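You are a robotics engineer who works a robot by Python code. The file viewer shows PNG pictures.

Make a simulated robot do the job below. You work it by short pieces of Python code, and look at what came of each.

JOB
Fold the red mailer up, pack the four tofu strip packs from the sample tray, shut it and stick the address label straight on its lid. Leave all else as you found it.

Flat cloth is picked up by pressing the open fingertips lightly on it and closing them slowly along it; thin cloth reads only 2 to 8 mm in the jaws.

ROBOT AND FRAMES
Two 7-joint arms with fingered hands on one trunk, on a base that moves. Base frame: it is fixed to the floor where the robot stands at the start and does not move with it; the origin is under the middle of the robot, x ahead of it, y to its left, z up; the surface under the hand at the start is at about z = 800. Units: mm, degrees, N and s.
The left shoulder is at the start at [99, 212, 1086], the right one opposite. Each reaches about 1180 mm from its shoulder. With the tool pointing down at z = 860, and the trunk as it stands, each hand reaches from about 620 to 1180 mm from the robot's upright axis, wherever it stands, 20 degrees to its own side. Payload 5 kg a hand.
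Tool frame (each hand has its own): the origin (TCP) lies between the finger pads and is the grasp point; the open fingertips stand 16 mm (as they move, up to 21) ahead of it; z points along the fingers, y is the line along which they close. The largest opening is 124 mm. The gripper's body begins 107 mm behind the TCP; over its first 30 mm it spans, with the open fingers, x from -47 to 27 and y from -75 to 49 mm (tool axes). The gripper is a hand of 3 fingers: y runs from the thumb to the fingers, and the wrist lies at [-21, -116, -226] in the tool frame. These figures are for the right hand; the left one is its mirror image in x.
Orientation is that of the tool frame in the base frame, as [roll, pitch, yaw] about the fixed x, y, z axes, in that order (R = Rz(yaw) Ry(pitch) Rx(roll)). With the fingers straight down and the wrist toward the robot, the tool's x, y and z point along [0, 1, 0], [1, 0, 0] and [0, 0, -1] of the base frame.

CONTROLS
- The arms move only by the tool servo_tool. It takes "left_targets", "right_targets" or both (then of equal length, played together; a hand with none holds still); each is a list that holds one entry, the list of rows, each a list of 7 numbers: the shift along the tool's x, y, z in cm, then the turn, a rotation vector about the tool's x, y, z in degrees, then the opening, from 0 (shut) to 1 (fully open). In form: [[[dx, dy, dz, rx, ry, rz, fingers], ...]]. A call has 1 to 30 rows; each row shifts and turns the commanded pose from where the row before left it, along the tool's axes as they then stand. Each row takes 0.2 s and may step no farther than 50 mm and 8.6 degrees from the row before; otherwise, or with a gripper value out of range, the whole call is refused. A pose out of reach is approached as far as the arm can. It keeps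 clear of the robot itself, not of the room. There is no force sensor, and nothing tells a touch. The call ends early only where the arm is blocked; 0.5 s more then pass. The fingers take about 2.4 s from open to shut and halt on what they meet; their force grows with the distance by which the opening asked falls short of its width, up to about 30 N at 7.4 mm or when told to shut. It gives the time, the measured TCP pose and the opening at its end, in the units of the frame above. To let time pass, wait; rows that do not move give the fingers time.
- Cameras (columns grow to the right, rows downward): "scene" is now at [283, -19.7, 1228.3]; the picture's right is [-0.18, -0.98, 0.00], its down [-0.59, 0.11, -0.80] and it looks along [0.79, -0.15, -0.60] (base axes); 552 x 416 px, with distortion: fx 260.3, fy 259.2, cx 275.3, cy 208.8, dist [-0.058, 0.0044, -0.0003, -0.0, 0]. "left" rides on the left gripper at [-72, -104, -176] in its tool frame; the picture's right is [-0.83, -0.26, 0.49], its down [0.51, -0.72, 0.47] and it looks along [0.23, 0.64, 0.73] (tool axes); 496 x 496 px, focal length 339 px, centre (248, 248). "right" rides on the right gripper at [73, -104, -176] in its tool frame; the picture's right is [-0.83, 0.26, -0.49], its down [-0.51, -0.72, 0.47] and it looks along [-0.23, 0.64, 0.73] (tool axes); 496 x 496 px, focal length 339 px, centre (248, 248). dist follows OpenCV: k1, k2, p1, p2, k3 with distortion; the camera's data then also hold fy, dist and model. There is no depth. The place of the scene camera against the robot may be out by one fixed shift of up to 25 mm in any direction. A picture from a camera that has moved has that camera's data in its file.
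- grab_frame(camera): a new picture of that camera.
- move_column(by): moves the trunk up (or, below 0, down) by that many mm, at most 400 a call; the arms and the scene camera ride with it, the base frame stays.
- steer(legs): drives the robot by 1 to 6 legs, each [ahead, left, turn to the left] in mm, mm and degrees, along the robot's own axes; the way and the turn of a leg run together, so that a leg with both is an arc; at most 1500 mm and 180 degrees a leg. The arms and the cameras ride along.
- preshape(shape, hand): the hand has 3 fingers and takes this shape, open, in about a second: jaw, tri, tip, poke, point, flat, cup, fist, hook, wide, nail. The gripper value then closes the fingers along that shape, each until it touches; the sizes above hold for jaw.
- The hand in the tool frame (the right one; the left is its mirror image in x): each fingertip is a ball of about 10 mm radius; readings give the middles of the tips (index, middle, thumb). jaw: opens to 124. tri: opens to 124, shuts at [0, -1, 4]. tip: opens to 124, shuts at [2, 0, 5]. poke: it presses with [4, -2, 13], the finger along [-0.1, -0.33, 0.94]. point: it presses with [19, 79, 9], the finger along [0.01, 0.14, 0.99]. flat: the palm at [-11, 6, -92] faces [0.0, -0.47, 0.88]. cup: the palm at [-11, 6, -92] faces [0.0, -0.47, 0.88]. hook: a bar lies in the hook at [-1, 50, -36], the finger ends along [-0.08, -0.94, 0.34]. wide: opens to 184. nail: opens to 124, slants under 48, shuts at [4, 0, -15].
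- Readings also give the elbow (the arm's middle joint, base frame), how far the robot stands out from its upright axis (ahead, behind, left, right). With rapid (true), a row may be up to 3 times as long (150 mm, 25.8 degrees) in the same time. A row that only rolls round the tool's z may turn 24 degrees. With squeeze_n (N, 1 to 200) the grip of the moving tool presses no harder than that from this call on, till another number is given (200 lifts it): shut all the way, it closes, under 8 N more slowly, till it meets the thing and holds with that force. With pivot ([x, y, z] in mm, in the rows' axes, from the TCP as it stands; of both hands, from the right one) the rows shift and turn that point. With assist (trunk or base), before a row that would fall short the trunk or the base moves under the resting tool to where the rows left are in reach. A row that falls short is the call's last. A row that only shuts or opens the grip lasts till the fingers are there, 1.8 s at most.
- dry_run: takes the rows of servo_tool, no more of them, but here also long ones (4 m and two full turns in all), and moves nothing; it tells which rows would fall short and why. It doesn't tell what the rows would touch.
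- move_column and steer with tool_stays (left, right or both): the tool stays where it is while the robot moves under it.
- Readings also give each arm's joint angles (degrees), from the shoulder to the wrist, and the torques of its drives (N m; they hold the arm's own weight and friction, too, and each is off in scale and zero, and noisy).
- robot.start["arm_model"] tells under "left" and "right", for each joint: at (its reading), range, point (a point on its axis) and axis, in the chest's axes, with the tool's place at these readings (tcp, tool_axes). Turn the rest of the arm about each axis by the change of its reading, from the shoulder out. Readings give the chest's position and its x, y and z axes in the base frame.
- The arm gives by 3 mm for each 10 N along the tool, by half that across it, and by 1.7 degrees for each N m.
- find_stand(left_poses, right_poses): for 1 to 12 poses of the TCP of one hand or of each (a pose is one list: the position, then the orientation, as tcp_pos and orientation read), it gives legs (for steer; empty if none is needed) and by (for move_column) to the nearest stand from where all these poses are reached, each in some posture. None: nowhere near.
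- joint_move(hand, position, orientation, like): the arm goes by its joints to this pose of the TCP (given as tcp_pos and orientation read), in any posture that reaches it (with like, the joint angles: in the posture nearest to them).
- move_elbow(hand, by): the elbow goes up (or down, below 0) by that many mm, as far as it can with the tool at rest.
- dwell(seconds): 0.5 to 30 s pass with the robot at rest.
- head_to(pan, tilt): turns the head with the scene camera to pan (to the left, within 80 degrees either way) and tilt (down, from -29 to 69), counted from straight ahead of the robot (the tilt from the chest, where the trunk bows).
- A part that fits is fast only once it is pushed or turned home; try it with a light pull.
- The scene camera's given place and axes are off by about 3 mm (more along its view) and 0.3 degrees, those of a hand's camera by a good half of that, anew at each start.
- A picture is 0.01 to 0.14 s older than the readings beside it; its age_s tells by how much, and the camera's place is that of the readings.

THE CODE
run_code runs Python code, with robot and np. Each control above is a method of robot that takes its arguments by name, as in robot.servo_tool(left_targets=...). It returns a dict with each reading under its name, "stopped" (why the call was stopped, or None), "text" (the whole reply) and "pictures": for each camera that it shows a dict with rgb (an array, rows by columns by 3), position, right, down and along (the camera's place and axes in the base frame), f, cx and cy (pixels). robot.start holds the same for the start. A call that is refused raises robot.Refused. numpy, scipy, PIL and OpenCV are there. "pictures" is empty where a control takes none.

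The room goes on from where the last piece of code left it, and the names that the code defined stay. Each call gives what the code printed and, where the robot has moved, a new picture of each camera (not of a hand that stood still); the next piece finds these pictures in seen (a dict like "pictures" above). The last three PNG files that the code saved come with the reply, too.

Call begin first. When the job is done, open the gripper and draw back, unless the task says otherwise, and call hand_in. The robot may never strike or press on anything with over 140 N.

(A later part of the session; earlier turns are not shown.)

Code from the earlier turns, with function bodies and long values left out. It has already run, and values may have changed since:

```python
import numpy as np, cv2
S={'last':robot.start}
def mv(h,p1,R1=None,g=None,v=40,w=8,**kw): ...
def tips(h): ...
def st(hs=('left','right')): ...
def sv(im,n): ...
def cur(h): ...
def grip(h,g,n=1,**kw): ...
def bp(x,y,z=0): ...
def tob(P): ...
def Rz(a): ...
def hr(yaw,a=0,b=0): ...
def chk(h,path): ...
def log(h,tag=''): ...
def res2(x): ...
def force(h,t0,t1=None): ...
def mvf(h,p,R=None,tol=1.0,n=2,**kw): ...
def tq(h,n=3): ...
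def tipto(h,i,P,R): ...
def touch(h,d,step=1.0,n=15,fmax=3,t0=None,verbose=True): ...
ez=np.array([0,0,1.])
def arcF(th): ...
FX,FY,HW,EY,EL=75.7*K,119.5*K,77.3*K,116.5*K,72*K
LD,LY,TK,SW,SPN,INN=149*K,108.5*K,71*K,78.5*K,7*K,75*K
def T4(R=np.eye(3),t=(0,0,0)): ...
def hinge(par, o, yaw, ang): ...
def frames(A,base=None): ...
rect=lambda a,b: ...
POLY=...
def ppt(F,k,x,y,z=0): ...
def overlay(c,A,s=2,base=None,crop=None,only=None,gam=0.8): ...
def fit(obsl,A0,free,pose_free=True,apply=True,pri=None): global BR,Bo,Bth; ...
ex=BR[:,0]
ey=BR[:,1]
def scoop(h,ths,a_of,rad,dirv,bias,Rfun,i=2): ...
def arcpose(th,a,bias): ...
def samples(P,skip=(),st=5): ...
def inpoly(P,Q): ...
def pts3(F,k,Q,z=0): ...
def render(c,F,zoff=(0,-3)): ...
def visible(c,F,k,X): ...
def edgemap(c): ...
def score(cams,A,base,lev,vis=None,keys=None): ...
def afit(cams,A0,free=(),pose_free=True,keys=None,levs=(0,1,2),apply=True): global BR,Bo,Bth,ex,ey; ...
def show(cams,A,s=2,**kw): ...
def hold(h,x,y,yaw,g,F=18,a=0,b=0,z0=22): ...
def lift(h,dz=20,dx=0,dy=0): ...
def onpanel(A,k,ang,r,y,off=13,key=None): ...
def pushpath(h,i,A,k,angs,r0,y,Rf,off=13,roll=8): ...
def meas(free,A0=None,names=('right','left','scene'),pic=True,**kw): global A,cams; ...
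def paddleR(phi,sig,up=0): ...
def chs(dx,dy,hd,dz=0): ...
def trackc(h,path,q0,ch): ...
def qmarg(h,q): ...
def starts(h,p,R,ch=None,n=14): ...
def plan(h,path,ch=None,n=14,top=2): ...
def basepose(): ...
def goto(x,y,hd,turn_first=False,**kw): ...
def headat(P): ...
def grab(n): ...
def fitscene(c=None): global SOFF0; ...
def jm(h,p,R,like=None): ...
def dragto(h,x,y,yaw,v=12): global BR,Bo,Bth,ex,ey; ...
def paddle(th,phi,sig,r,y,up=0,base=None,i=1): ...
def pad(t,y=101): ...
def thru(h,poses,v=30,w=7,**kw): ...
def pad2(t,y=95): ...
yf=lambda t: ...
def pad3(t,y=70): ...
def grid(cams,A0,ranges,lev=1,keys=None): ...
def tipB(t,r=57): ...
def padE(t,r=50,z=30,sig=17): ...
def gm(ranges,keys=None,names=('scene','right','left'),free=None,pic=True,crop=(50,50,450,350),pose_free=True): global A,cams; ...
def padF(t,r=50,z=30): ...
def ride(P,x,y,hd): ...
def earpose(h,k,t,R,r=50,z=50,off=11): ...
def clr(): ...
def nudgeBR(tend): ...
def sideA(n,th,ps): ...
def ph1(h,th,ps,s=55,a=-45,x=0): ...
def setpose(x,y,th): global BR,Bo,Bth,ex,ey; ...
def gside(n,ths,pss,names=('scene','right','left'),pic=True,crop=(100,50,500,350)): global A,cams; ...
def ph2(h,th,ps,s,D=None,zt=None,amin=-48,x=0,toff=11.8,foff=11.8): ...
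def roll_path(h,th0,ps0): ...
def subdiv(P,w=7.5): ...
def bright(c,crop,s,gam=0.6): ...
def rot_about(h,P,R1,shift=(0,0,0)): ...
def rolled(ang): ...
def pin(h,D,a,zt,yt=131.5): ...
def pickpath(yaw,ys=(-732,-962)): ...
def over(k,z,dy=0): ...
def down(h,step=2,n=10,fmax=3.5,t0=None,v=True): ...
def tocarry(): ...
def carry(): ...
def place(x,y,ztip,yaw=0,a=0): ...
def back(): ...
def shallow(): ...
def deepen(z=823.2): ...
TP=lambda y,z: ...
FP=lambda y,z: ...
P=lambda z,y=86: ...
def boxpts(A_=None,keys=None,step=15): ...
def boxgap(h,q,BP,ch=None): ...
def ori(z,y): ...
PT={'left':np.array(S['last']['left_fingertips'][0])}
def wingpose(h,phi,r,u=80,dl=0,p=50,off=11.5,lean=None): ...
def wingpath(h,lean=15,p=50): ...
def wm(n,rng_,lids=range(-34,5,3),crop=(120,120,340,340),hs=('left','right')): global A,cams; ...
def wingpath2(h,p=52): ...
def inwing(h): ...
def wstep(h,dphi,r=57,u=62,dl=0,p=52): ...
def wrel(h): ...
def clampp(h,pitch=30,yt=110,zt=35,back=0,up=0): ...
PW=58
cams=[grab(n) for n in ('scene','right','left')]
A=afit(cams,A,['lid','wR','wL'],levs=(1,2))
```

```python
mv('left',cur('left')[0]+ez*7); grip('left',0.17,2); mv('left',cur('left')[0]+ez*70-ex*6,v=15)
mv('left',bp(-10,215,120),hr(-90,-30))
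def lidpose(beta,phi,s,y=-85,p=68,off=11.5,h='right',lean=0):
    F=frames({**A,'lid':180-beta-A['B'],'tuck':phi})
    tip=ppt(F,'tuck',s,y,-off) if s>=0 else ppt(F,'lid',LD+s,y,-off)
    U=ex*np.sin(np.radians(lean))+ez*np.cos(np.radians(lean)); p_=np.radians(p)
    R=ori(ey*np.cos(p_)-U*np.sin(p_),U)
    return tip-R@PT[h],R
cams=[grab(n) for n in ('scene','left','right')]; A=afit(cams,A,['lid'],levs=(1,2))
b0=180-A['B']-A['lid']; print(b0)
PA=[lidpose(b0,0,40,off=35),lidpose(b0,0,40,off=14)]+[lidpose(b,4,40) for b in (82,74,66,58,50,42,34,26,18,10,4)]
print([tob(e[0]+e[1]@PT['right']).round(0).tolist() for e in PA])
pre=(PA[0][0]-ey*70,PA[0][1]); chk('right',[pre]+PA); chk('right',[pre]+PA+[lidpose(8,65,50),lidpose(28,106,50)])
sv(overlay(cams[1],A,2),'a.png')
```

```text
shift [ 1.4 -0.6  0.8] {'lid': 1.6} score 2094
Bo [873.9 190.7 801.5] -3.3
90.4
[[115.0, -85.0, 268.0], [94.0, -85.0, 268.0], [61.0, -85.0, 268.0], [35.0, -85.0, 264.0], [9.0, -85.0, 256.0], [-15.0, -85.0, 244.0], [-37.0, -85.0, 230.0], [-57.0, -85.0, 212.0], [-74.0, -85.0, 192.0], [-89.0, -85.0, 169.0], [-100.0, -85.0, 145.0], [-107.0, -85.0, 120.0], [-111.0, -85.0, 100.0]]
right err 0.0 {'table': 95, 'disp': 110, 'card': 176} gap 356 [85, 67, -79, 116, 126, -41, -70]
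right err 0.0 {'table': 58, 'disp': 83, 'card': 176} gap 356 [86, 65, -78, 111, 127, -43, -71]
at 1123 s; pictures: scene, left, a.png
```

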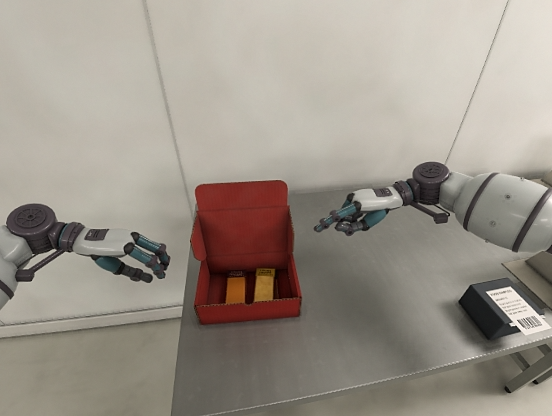

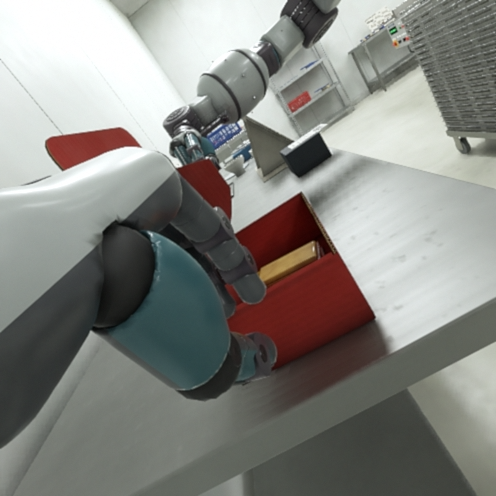

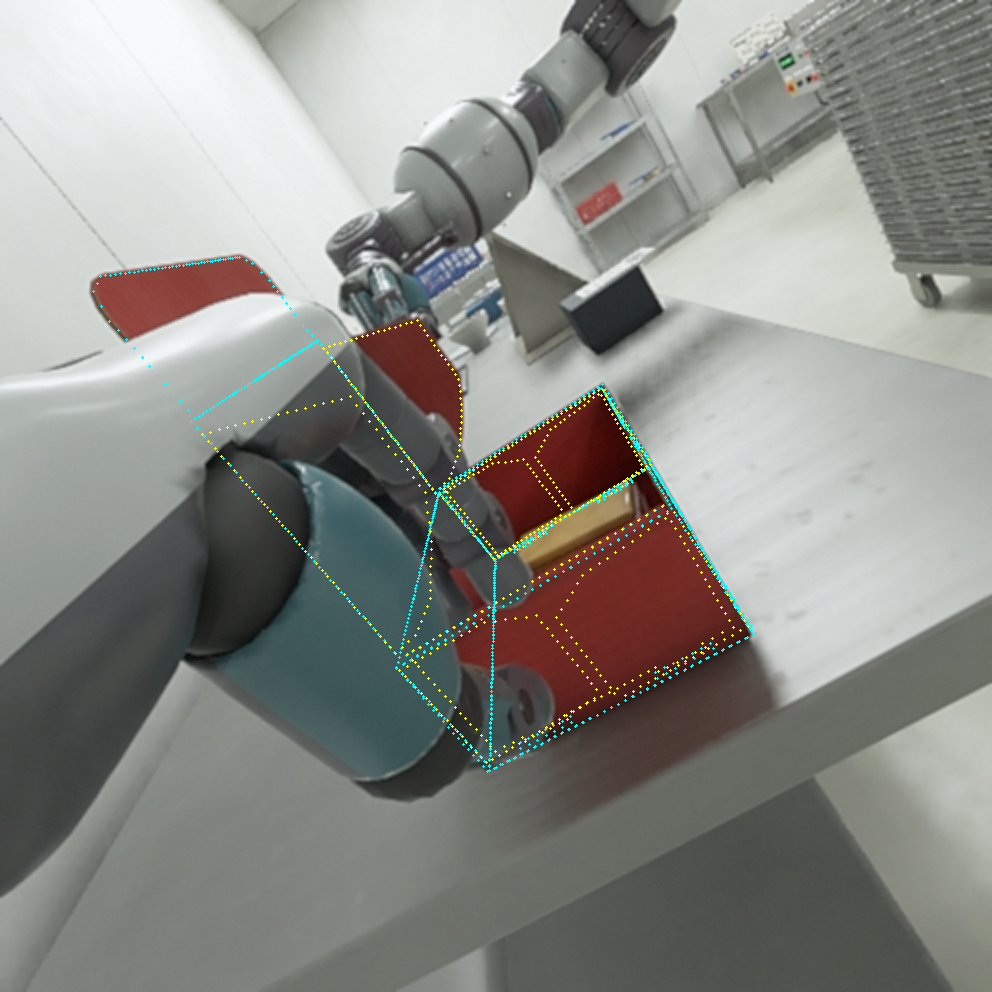

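```python
mv('left',bp(105,205,120),hr(-90,-35))
thru('right',[(cur('right')[0]-ey*25+ez*60,cur('right')[1]),pre,PA[0]]); mvf('right',*PA[1],v=12)
thru('right',PA[2:6],v=12); print(tob(tips('right'))[0].round(0).tolist())
def lm(beta,phi,crop=(150,150,350,350),rb=8,rp=8,hs=('left','right'),pose_free=True):
    global A,cams
    cams=[grab(k) for k in ('scene',)+hs]; l0=180-beta-A['B']; A['tuck']=phi
    A=grid(cams,A,{'lid':list(np.arange(l0-rb,l0+rb+1,2.)),'tuck':list(np.arange(phi-rp,phi+rp+1,4.))},keys=['lid','tuck','wL','wR']); A=afit(cams,A,['lid','tuck'],levs=(1,2),pose_free=pose_free)
    print('beta',round(180-A['B']-A['lid'],1),'phi',A['tuck'])
    sv(np.hstack([overlay(c,A,1.8) for c in cams[1:]]),'a.png')
    sv(np.hstack([overlay(cams[0],A,893/(crop[3]-crop[1]),crop=crop)[:893],cv2.resize(cams[0]['rgb'][crop[1]:crop[3],crop[0]:crop[2]],(893,893),interpolation=cv2.INTER_CUBIC)]),'b.png')
lm(58,4)
```

```text
[-16.0, -84.0, 249.0]
[(390, (np.float64(34.0), np.float64(-4.0))), (380, (np.float64(34.0), np.float64(0.0))), (376, (np.float64(36.0), np.float64(-4.0))), (374, (np.float64(32.0), np.float64(4.0)))]
shift [-12.7   0.4  -5.2] {'lid': 31.6, 'tuck': -6.7} score 1913
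Bo [861.2 191.1 801.5] -8.5
beta 60.4 phi -6.7
at 1134 s; pictures: scene, right, left, a.png, b.png
```

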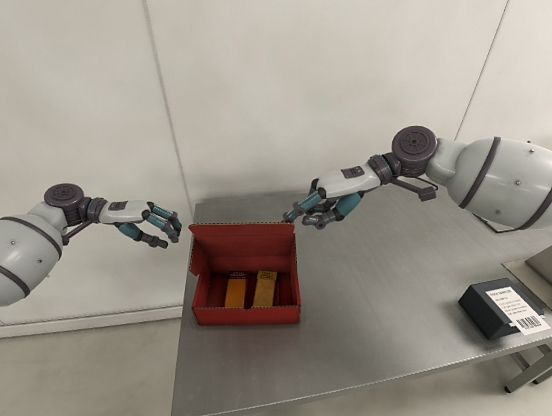

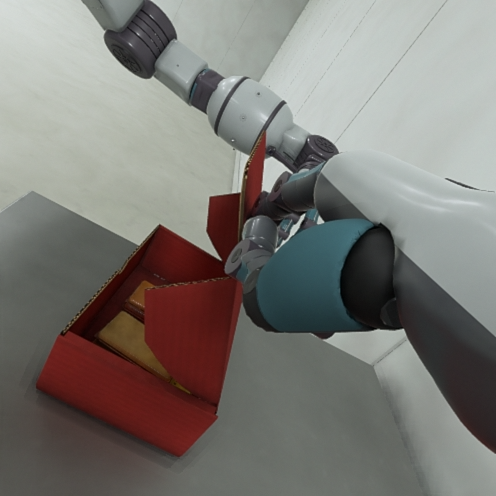

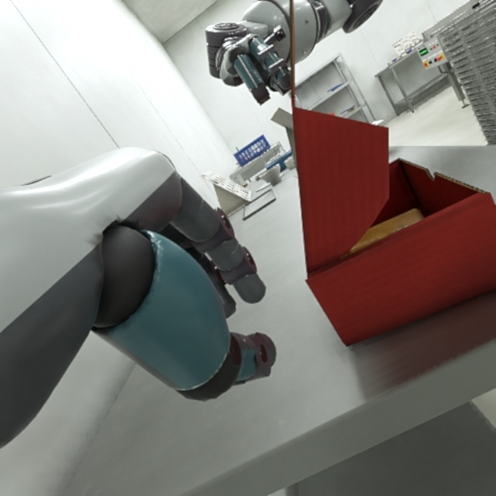

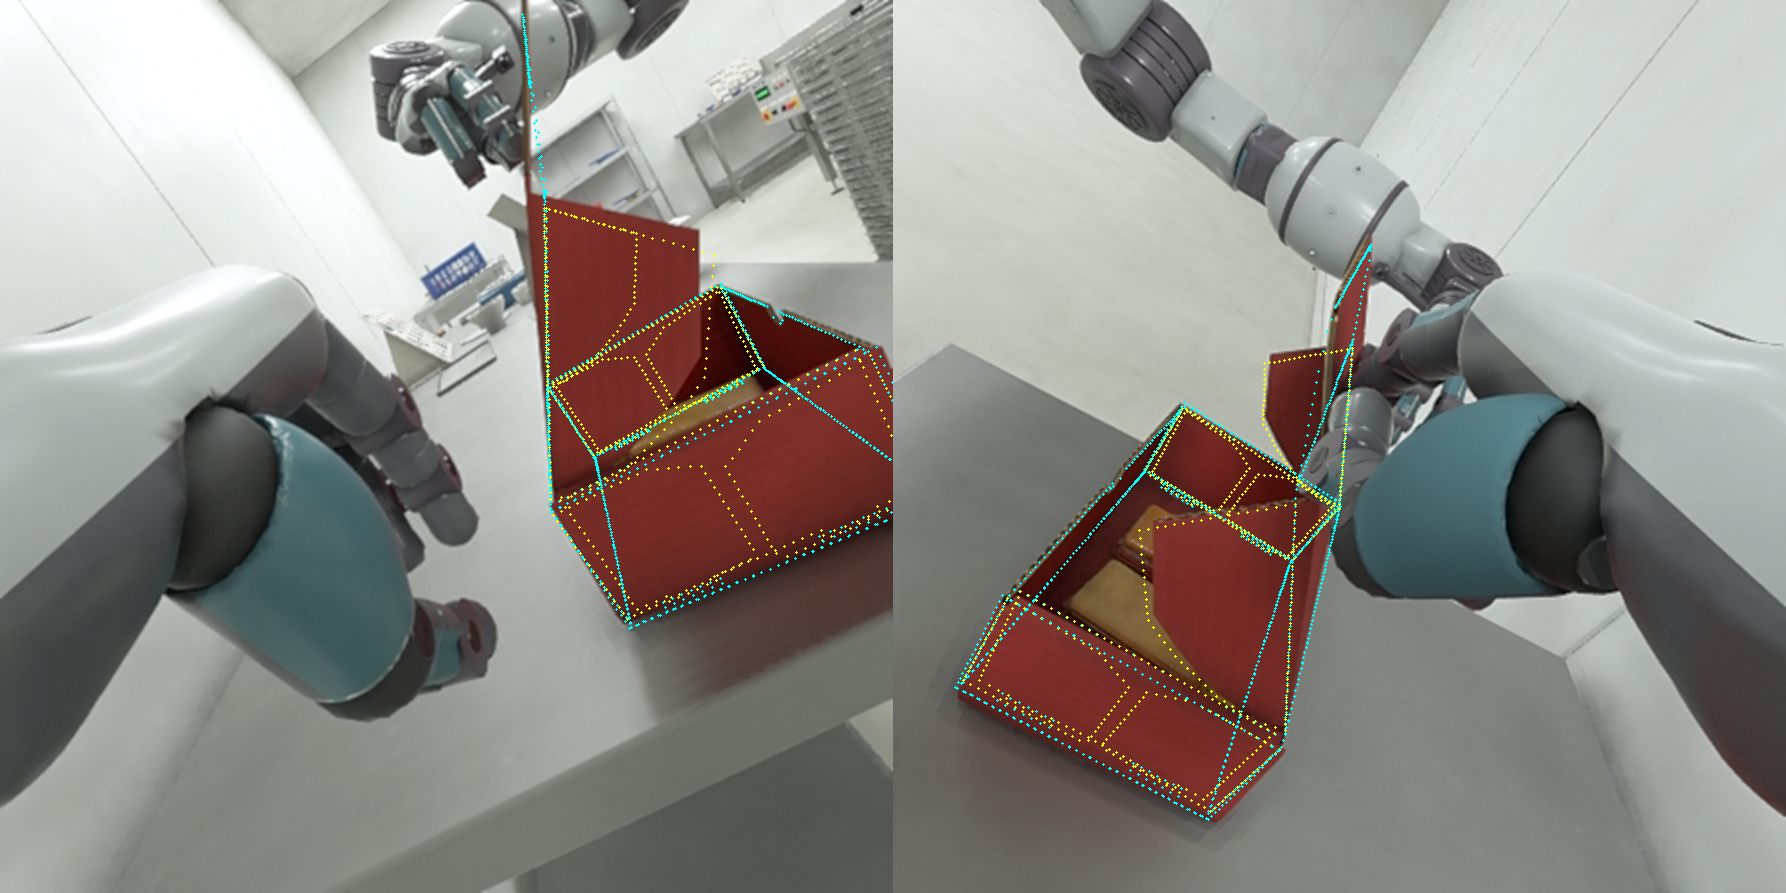

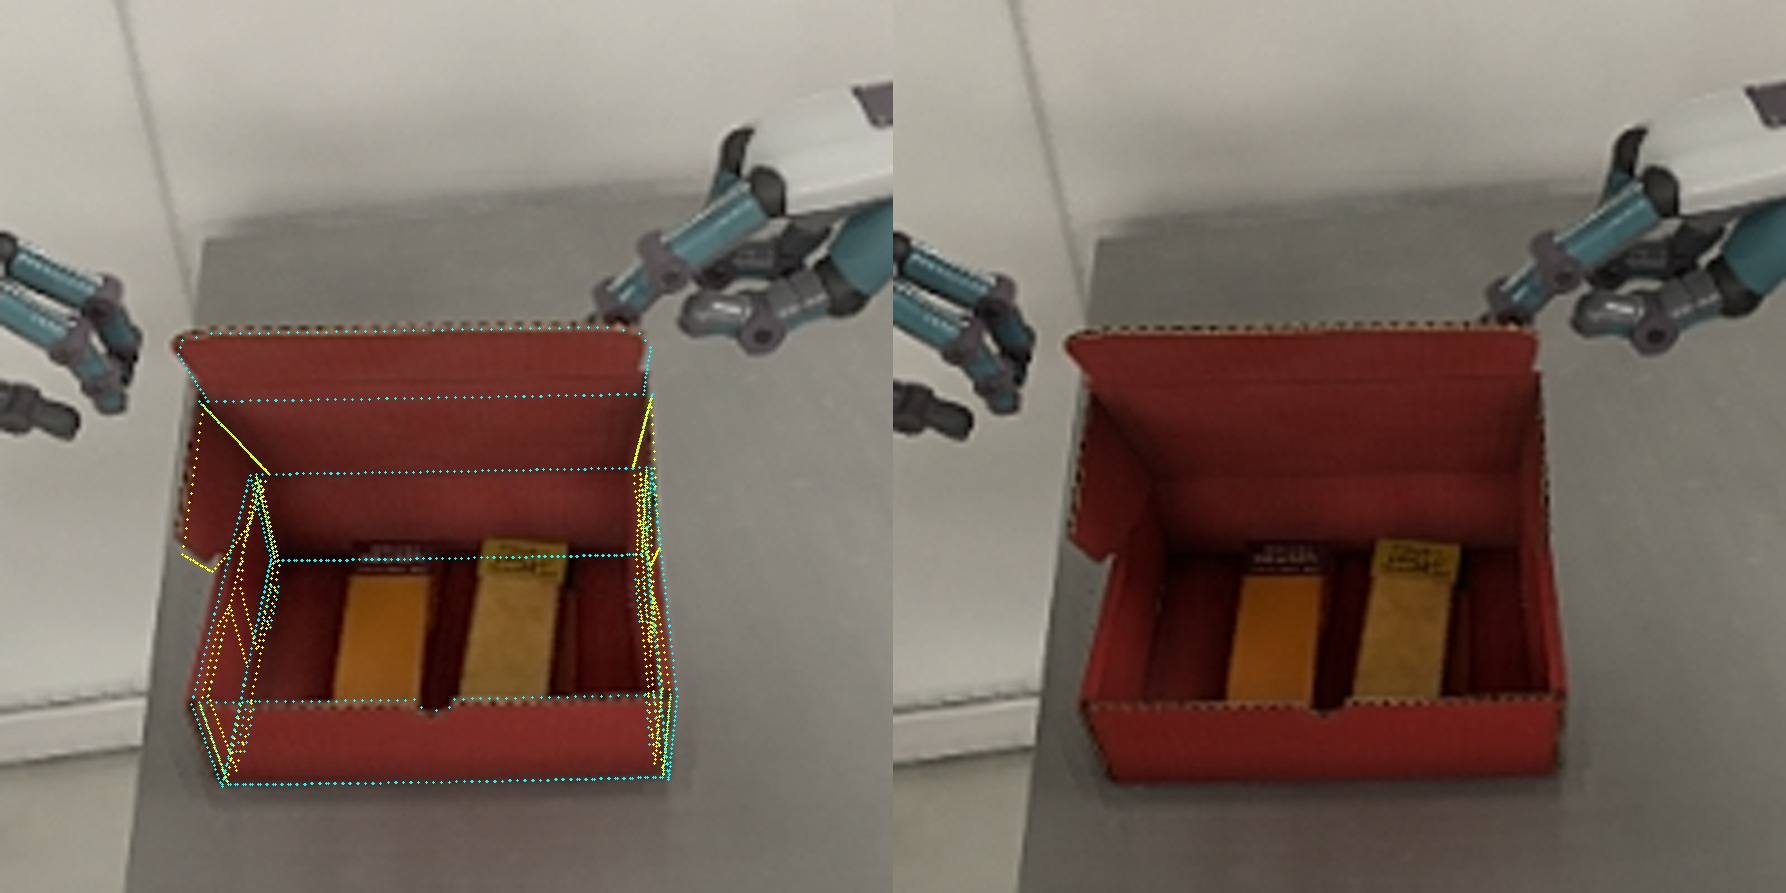

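```python
A.update(lid=27,tuck=8); A=afit(cams,A,['lid','tuck'],levs=(1,2)); print(180-A['B']-A['lid'])
def gam(im,g=0.6): return (np.clip(im/255.,0,1)**g*255).astype(np.uint8)
def cr(c,box,s): return gam(cv2.resize(c['rgb'][box[1]:box[3],box[0]:box[2]],None,fx=s,fy=s,interpolation=cv2.INTER_CUBIC))
sv(np.hstack([cr(cams[1],(290,170,430,310),6),cr(cams[2],(110,320,250,460),6)]),'a.png')
sv(np.hstack([overlay(c,A,1.8) for c in cams[1:]]),'b.png')
```

```text
shift [-0.4  0.   0.7] {'lid': 28.0, 'tuck': 5.0} score 1920
Bo [860.8 191.1 801.5] -7.9
64.0
at 1134 s; pictures: a.png, b.png
```

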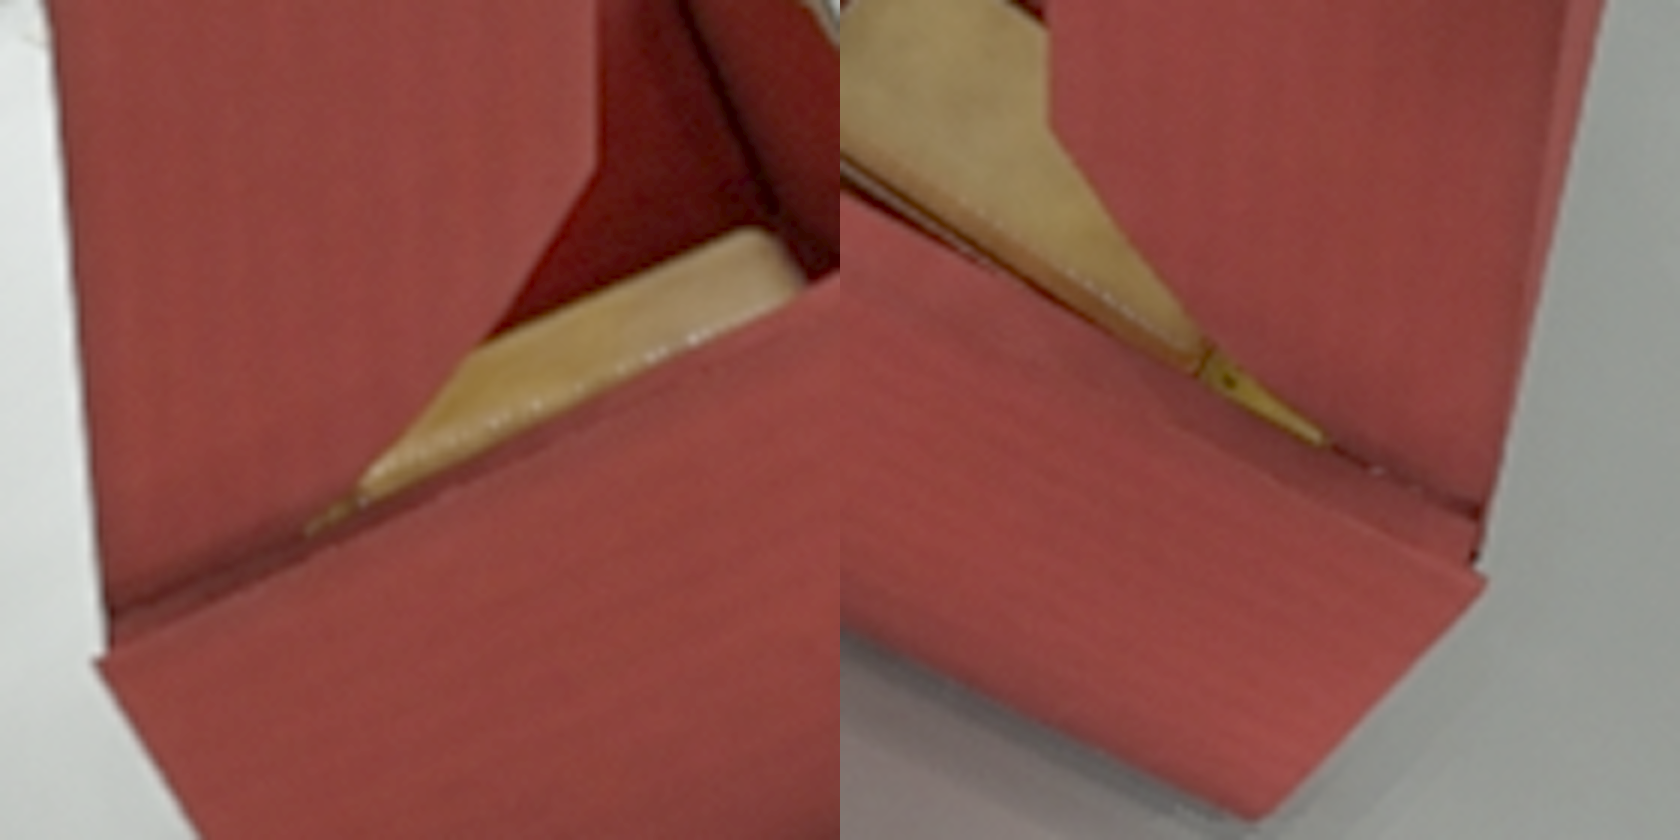

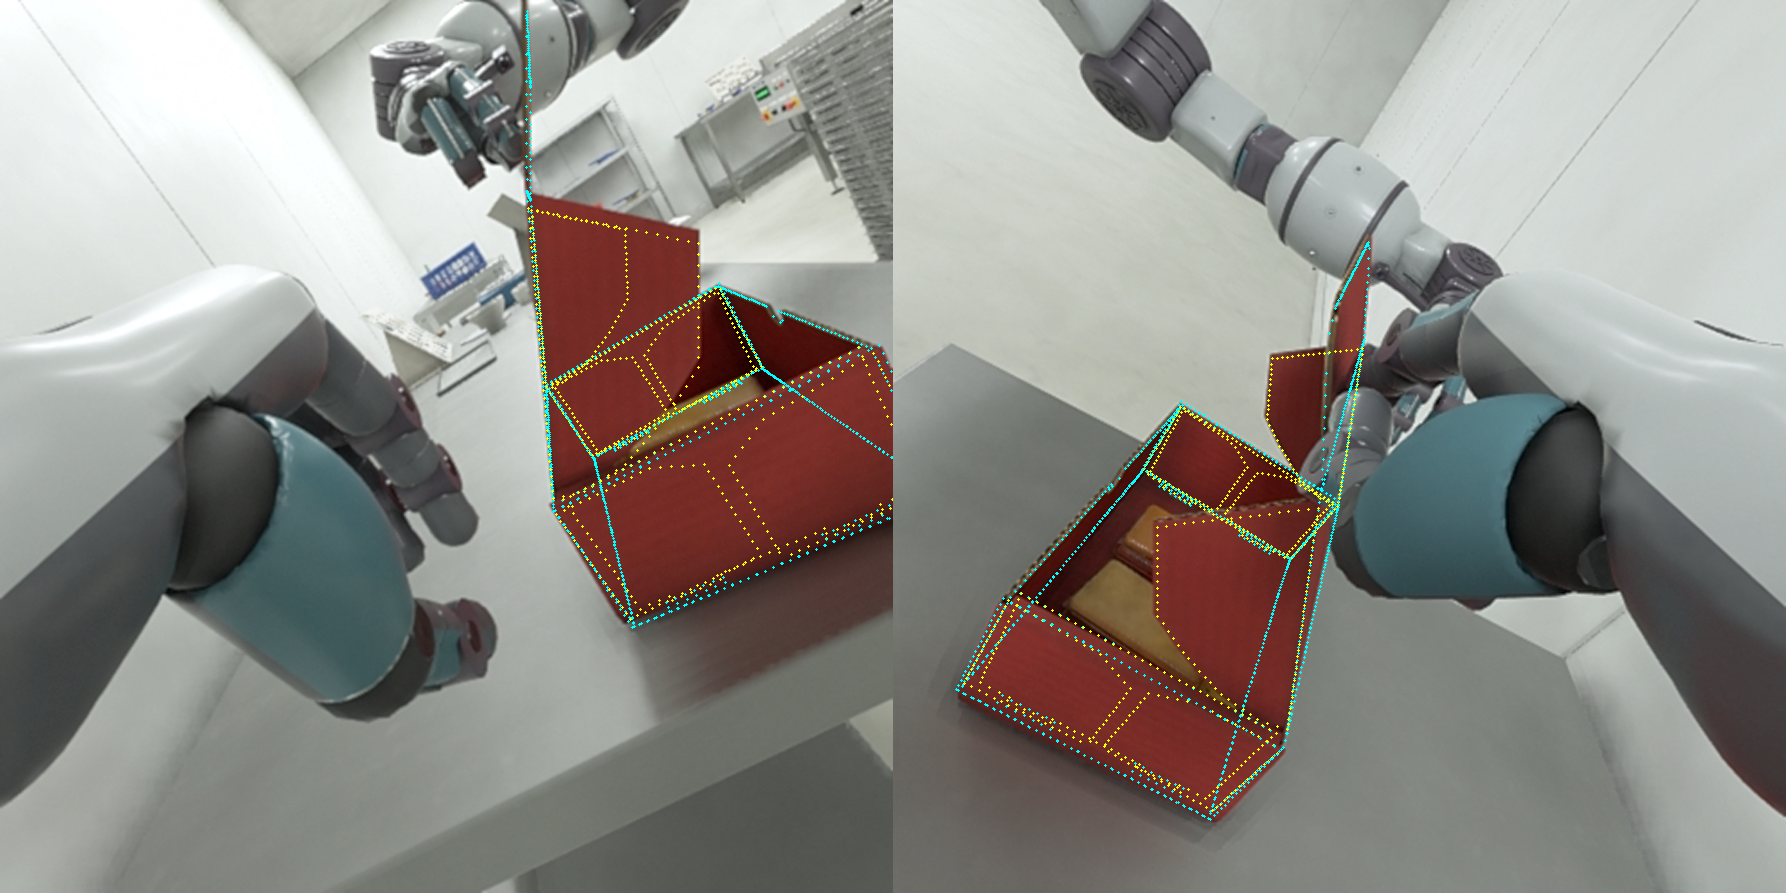

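```python
print(PT, HW, LD, LY, FX, FY)
st()
cams=[grab(n) for n in ('right','left','scene')]
sv(np.hstack([gam(cv2.resize(c['rgb'],None,fx=1.8,fy=1.8,interpolation=cv2.INTER_CUBIC)) for c in cams[:2]]),'a.png')
sv(np.hstack([overlay(c,A,1.8) for c in cams[:2]]),'b.png')
sv(gam(cv2.resize(cams[2]['rgb'],None,fx=2.5,fy=2.5,interpolation=cv2.INTER_CUBIC)),'c.png')
```

```text
{'left': array([-18.1,  79.4,  -0.2]), 'right': array([18.7, 76.8,  0. ])} 77.91839999999999 150.192 109.368 76.3056 120.456
left [991.  388.4 922.2] [ 1.447e+02  1.000e-01 -3.500e+00] w 24.6 jaw q [75, 43, -43, 72, 129, -79, -82] el [ 595.  710. 1025.] tips [[980.5, 369.7, 930.0], [1005.9, 368.8, 931.0], [991.5, 403.4, 908.0]]
right [ 867.1   34.2 1019.8] [157.5  -0.2 176.5] w 0.1 point q [96, 62, -72, 107, 130, -54, -60] el [ 526. -428. 1170.] tips [[852.9, 108.2, 1051.0], [879.4, -1.3, 1080.6], [845.7, 57.6, 1064.2]]
t 1133.5 stopped None
at 1134 s; pictures: a.png, b.png, c.png
```

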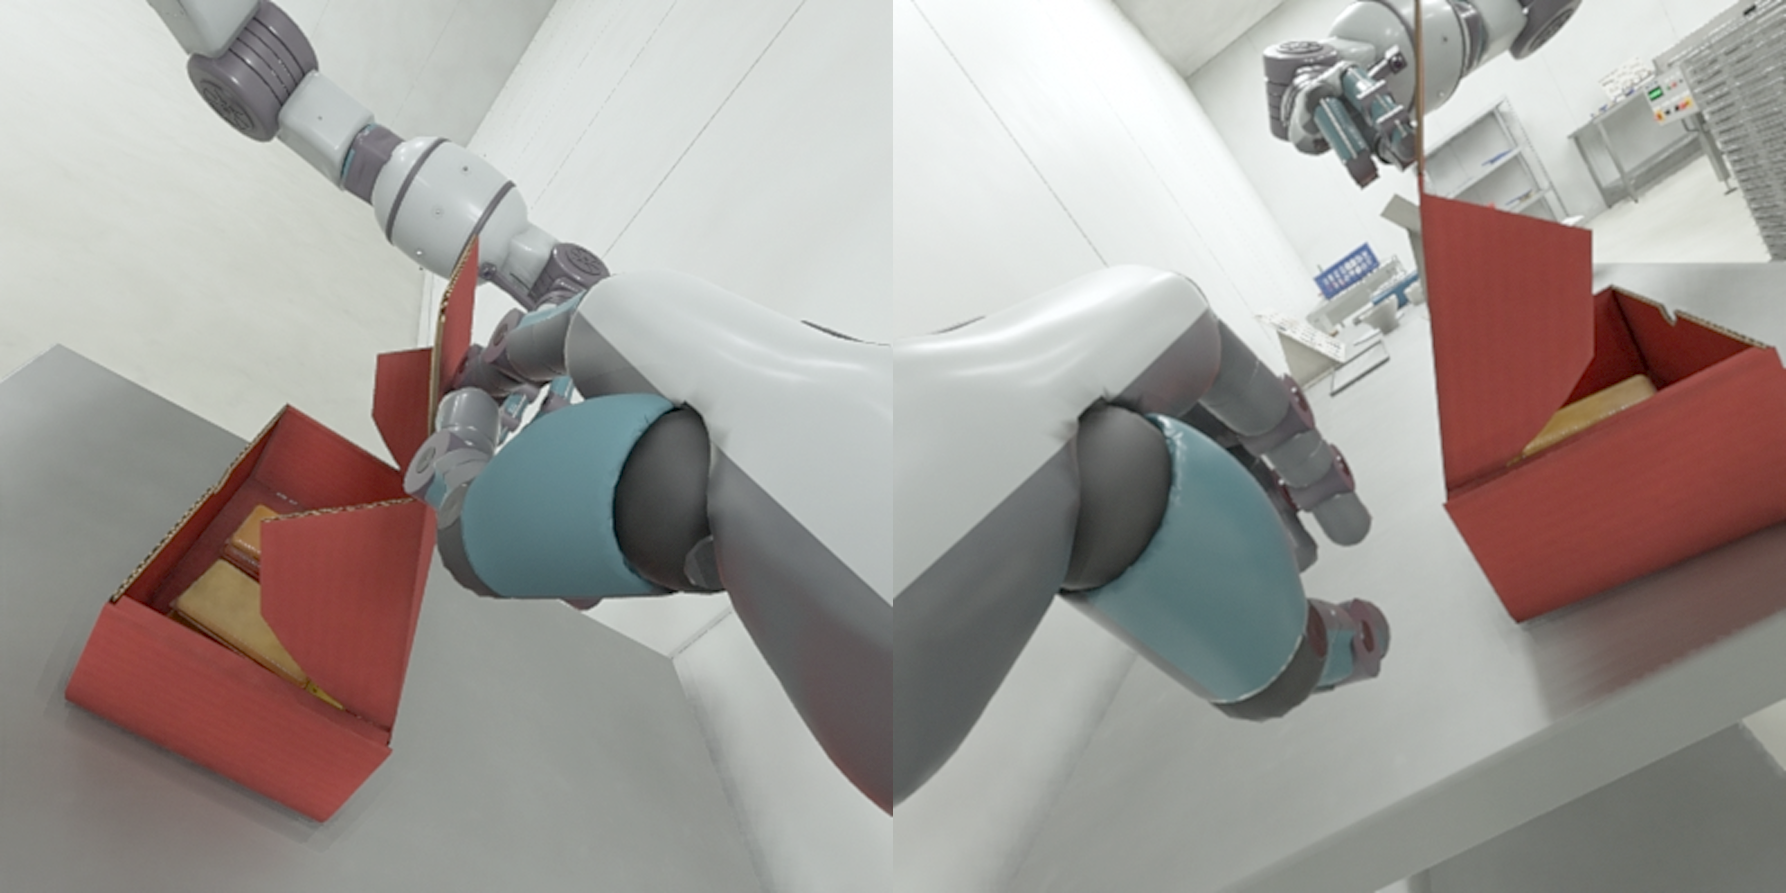

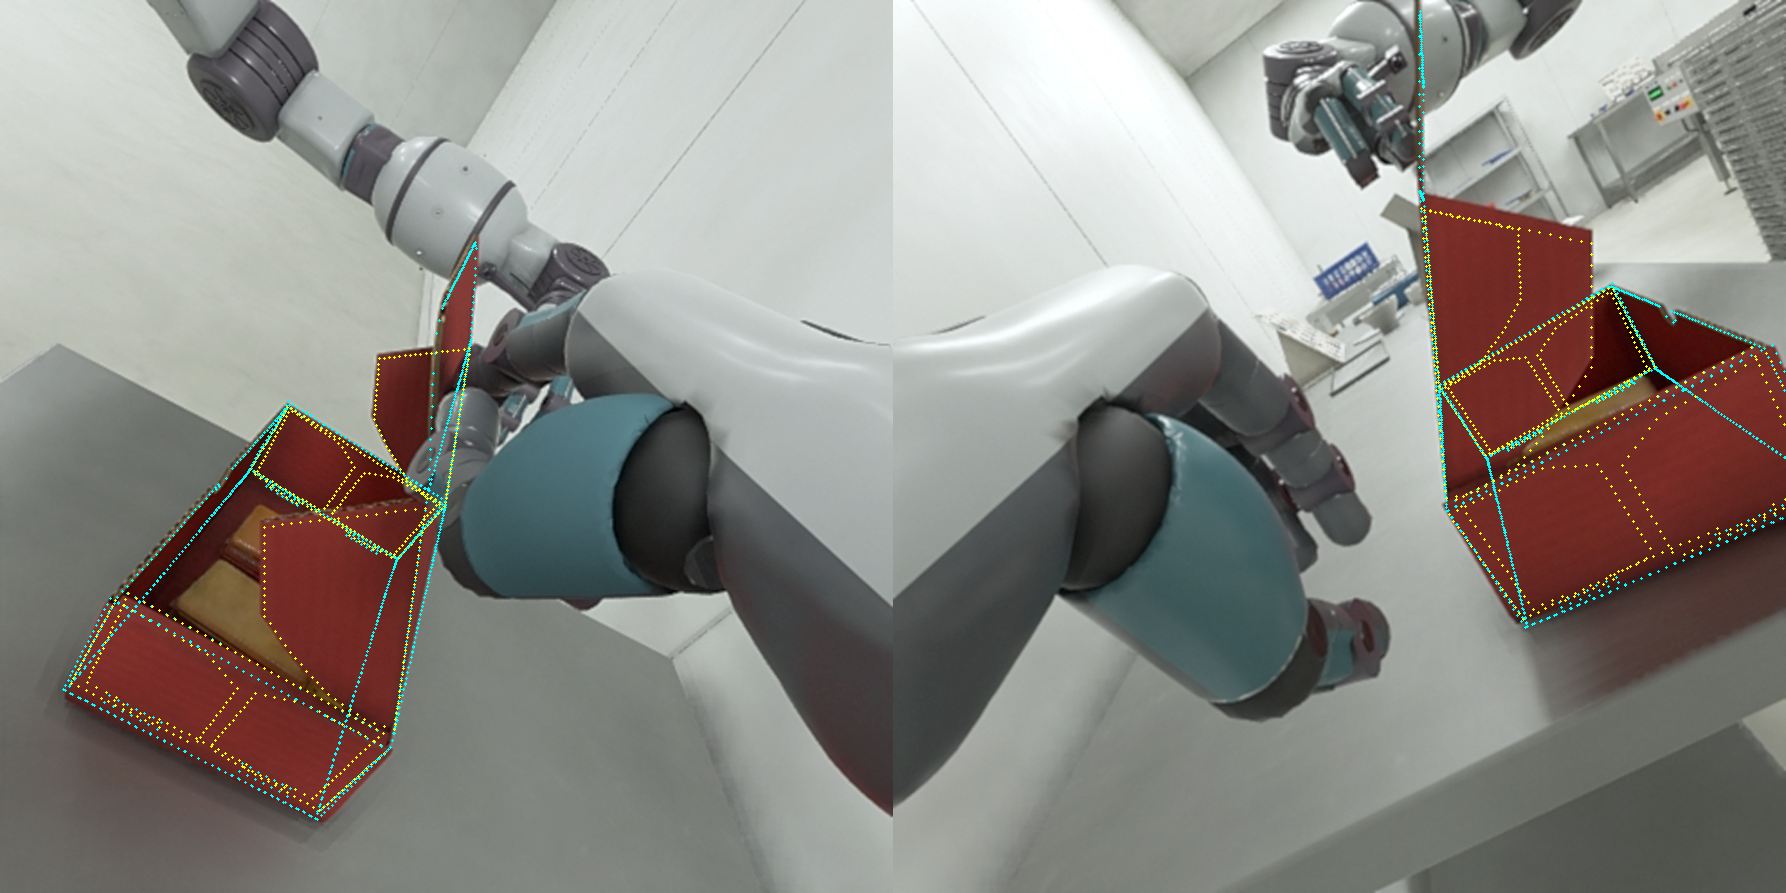

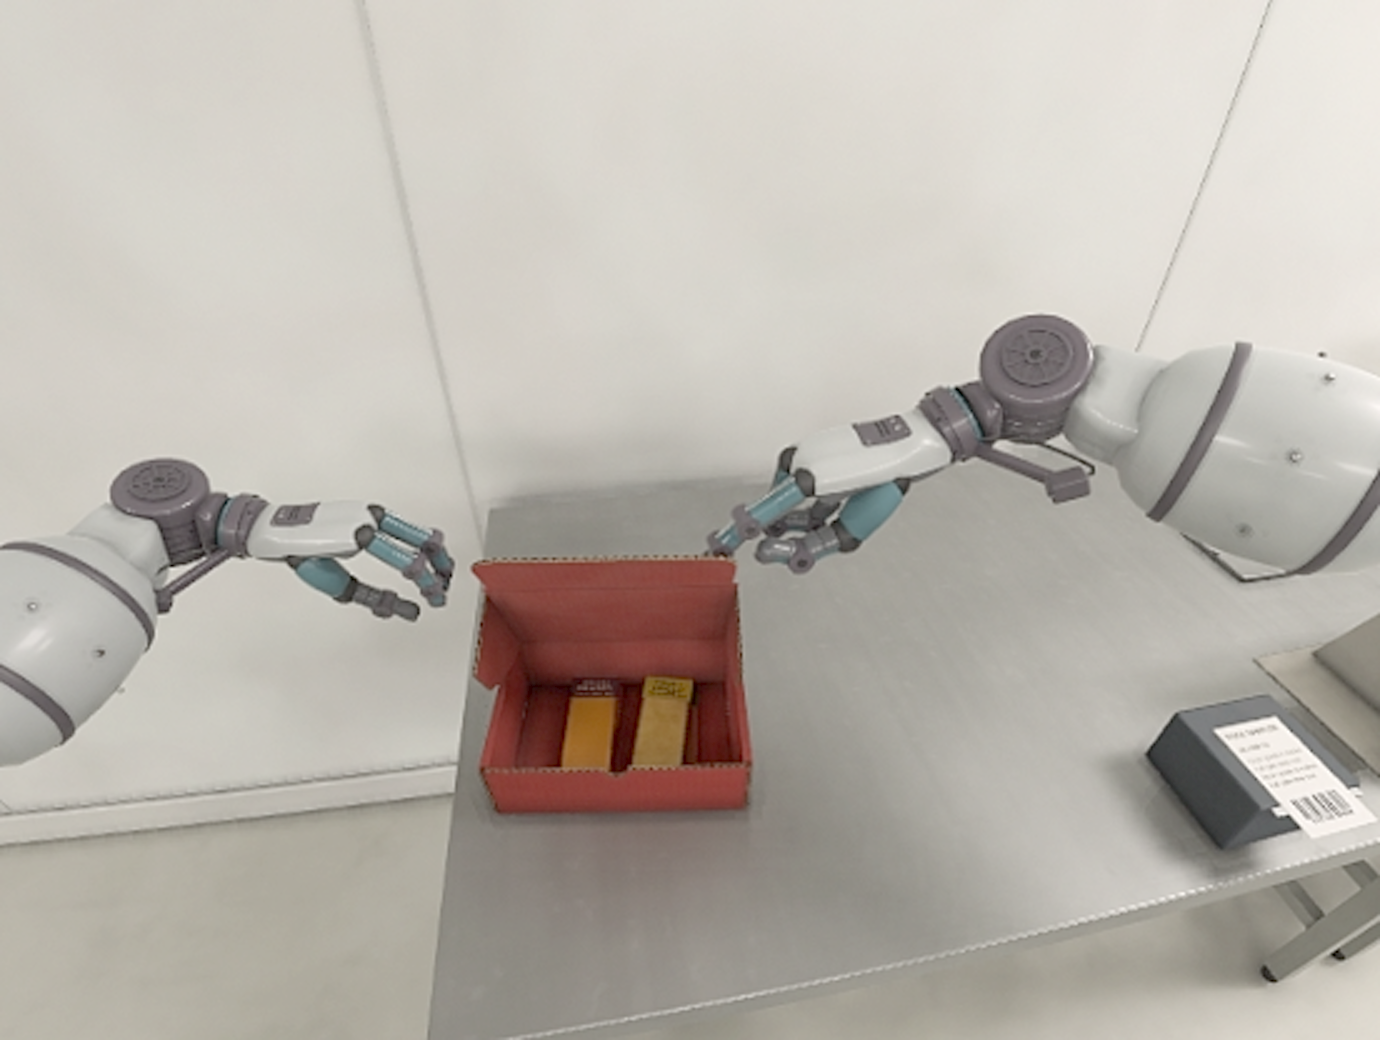

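```python
print(POLY['wL'].round(1).tolist())
for beta in (64,60,55,50,45,40,35):
    F=frames({**A,'lid':180-beta-A['B']})
    print(beta,[tob(ppt(F,'wL',*p)).round(0).tolist() for p in POLY['wL']])
F=frames(A)
print('tip',tob(tips('right')[0]), (np.linalg.inv(F['tuck'])@np.r_[tips('right')[0],1]).round(1))
print('left tips',tob(tips('left')).round(1))
sv(np.hstack([cr(cams[0],(120,330,240,450),7),cr(cams[1],(290,190,410,310),7)]),'a.png')
sv(cr(cams[2],(175,210,315,335),8),'b.png')
```

```text
[[0.0, -3.0], [16.1, -7.1], [36.3, -21.2], [56.4, -46.4], [69.0, -67.5], [69.0, -120.0], [0.0, -143.1]]
64 [[78.0, 109.0, 81.0], [62.0, 112.0, 77.0], [37.0, 115.0, 81.0], [8.0, 118.0, 95.0], [-12.0, 119.0, 109.0], [-35.0, 119.0, 156.0], [16.0, 109.0, 207.0]]
60 [[78.0, 109.0, 80.0], [62.0, 112.0, 76.0], [37.0, 115.0, 78.0], [7.0, 118.0, 90.0], [-14.0, 119.0, 102.0], [-40.0, 119.0, 148.0], [7.0, 109.0, 202.0]]
55 [[77.0, 109.0, 80.0], [62.0, 112.0, 74.0], [37.0, 115.0, 75.0], [7.0, 118.0, 84.0], [-16.0, 119.0, 94.0], [-46.0, 119.0, 137.0], [-3.0, 109.0, 195.0]]
50 [[77.0, 109.0, 80.0], [62.0, 112.0, 73.0], [38.0, 115.0, 71.0], [6.0, 118.0, 77.0], [-17.0, 119.0, 86.0], [-50.0, 119.0, 126.0], [-13.0, 109.0, 188.0]]
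45 [[77.0, 109.0, 80.0], [63.0, 112.0, 72.0], [39.0, 115.0, 67.0], [7.0, 118.0, 71.0], [-17.0, 119.0, 77.0], [-54.0, 119.0, 114.0], [-22.0, 109.0, 179.0]]
40 [[77.0, 109.0, 80.0], [63.0, 112.0, 70.0], [40.0, 115.0, 64.0], [8.0, 118.0, 65.0], [-17.0, 119.0, 69.0], [-57.0, 119.0, 103.0], [-31.0, 109.0, 170.0]]
35 [[77.0, 109.0, 80.0], [64.0, 112.0, 69.0], [41.0, 115.0, 61.0], [9.0, 118.0, 59.0], [-15.0, 119.0, 61.0], [-58.0, 119.0, 91.0], [-38.0, 109.0, 160.0]]
tip [  3.43050454 -83.2381403  249.45133467] [ 36.4 -83.2 -10.5   1. ]
left tips [[ 94.1 193.2 128.5]
 [119.4 195.9 129.5]
 [100.3 228.2 106.5]]
at 1134 s; pictures: a.png, b.png
```

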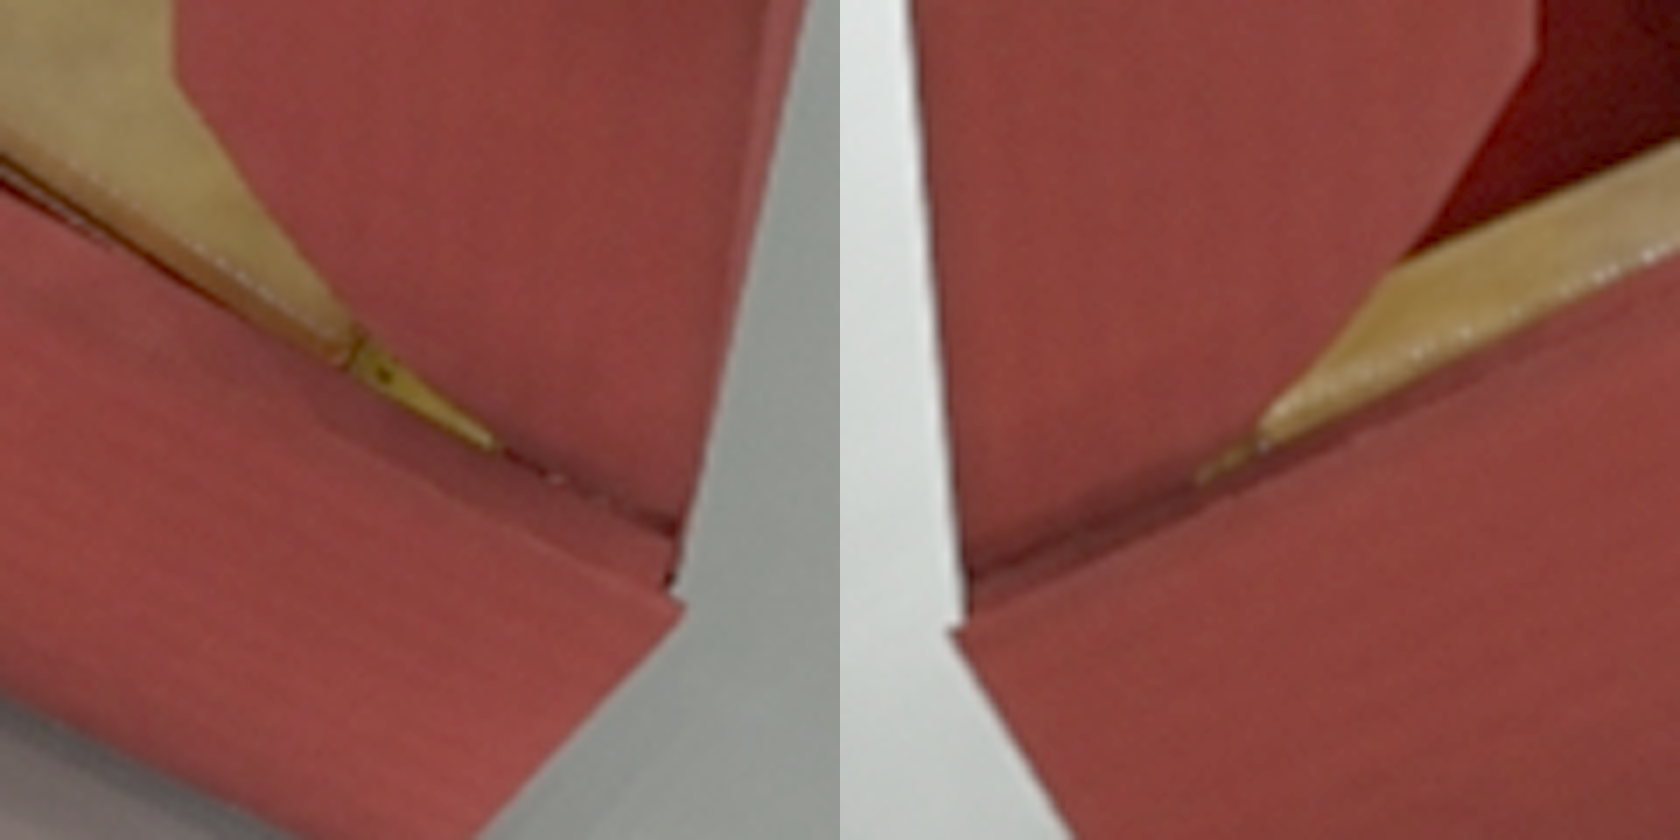

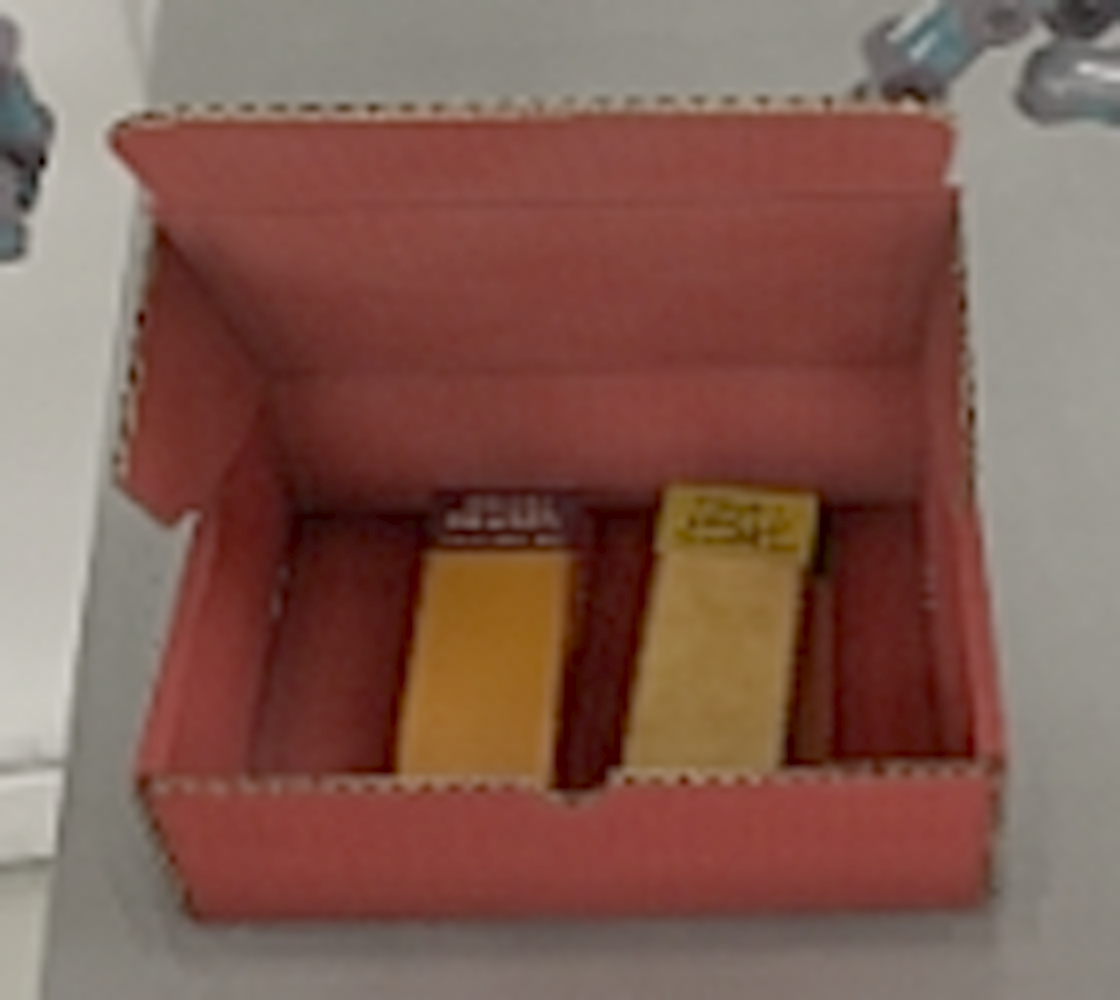

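```python
R=hr(-90,-35); off=np.array(S['last']['left_fingertips'][0])
def lp_(x,y,z,R=R): return bp(x,y,z)-R@off
chk('left',[(lp_(-10,170,135),R),(lp_(-10,121,135),R)])
mvf('left',lp_(-10,175,135),R,v=25); mvf('left',lp_(-10,136,135),R,v=15)
print(tob(tips('left')).round(1))
mv('left',lp_(-10,121,135),R,v=3)
print(tob(tips('left')).round(1))
meas(['wL','lid','wR'],{'wL':88})
sv(cr(cams[2],(175,210,315,335),7),'b.png')
```

```text
left err 0.0 {'table': 140, 'disp': 693, 'card': 927} gap 300 [67, 50, -43, 94, 129, -70, -76]
[[-10.9 137.5 135.2]
 [ 14.5 138.2 136.1]
 [ -2.1 172.2 113.6]]
[[-12.6 121.2 135. ]
 [ 13.3 121.2 134.9]
 [ -3.6 156.5 112.3]]
shift [-11.3  -0.4  -5.6] {'wL': 109.0, 'lid': 23.3, 'wR': 90.7} score 2012
Bo [849.5 190.7 801.5] -13.4
at 1140 s; pictures: scene, left, a.png, b.png
```

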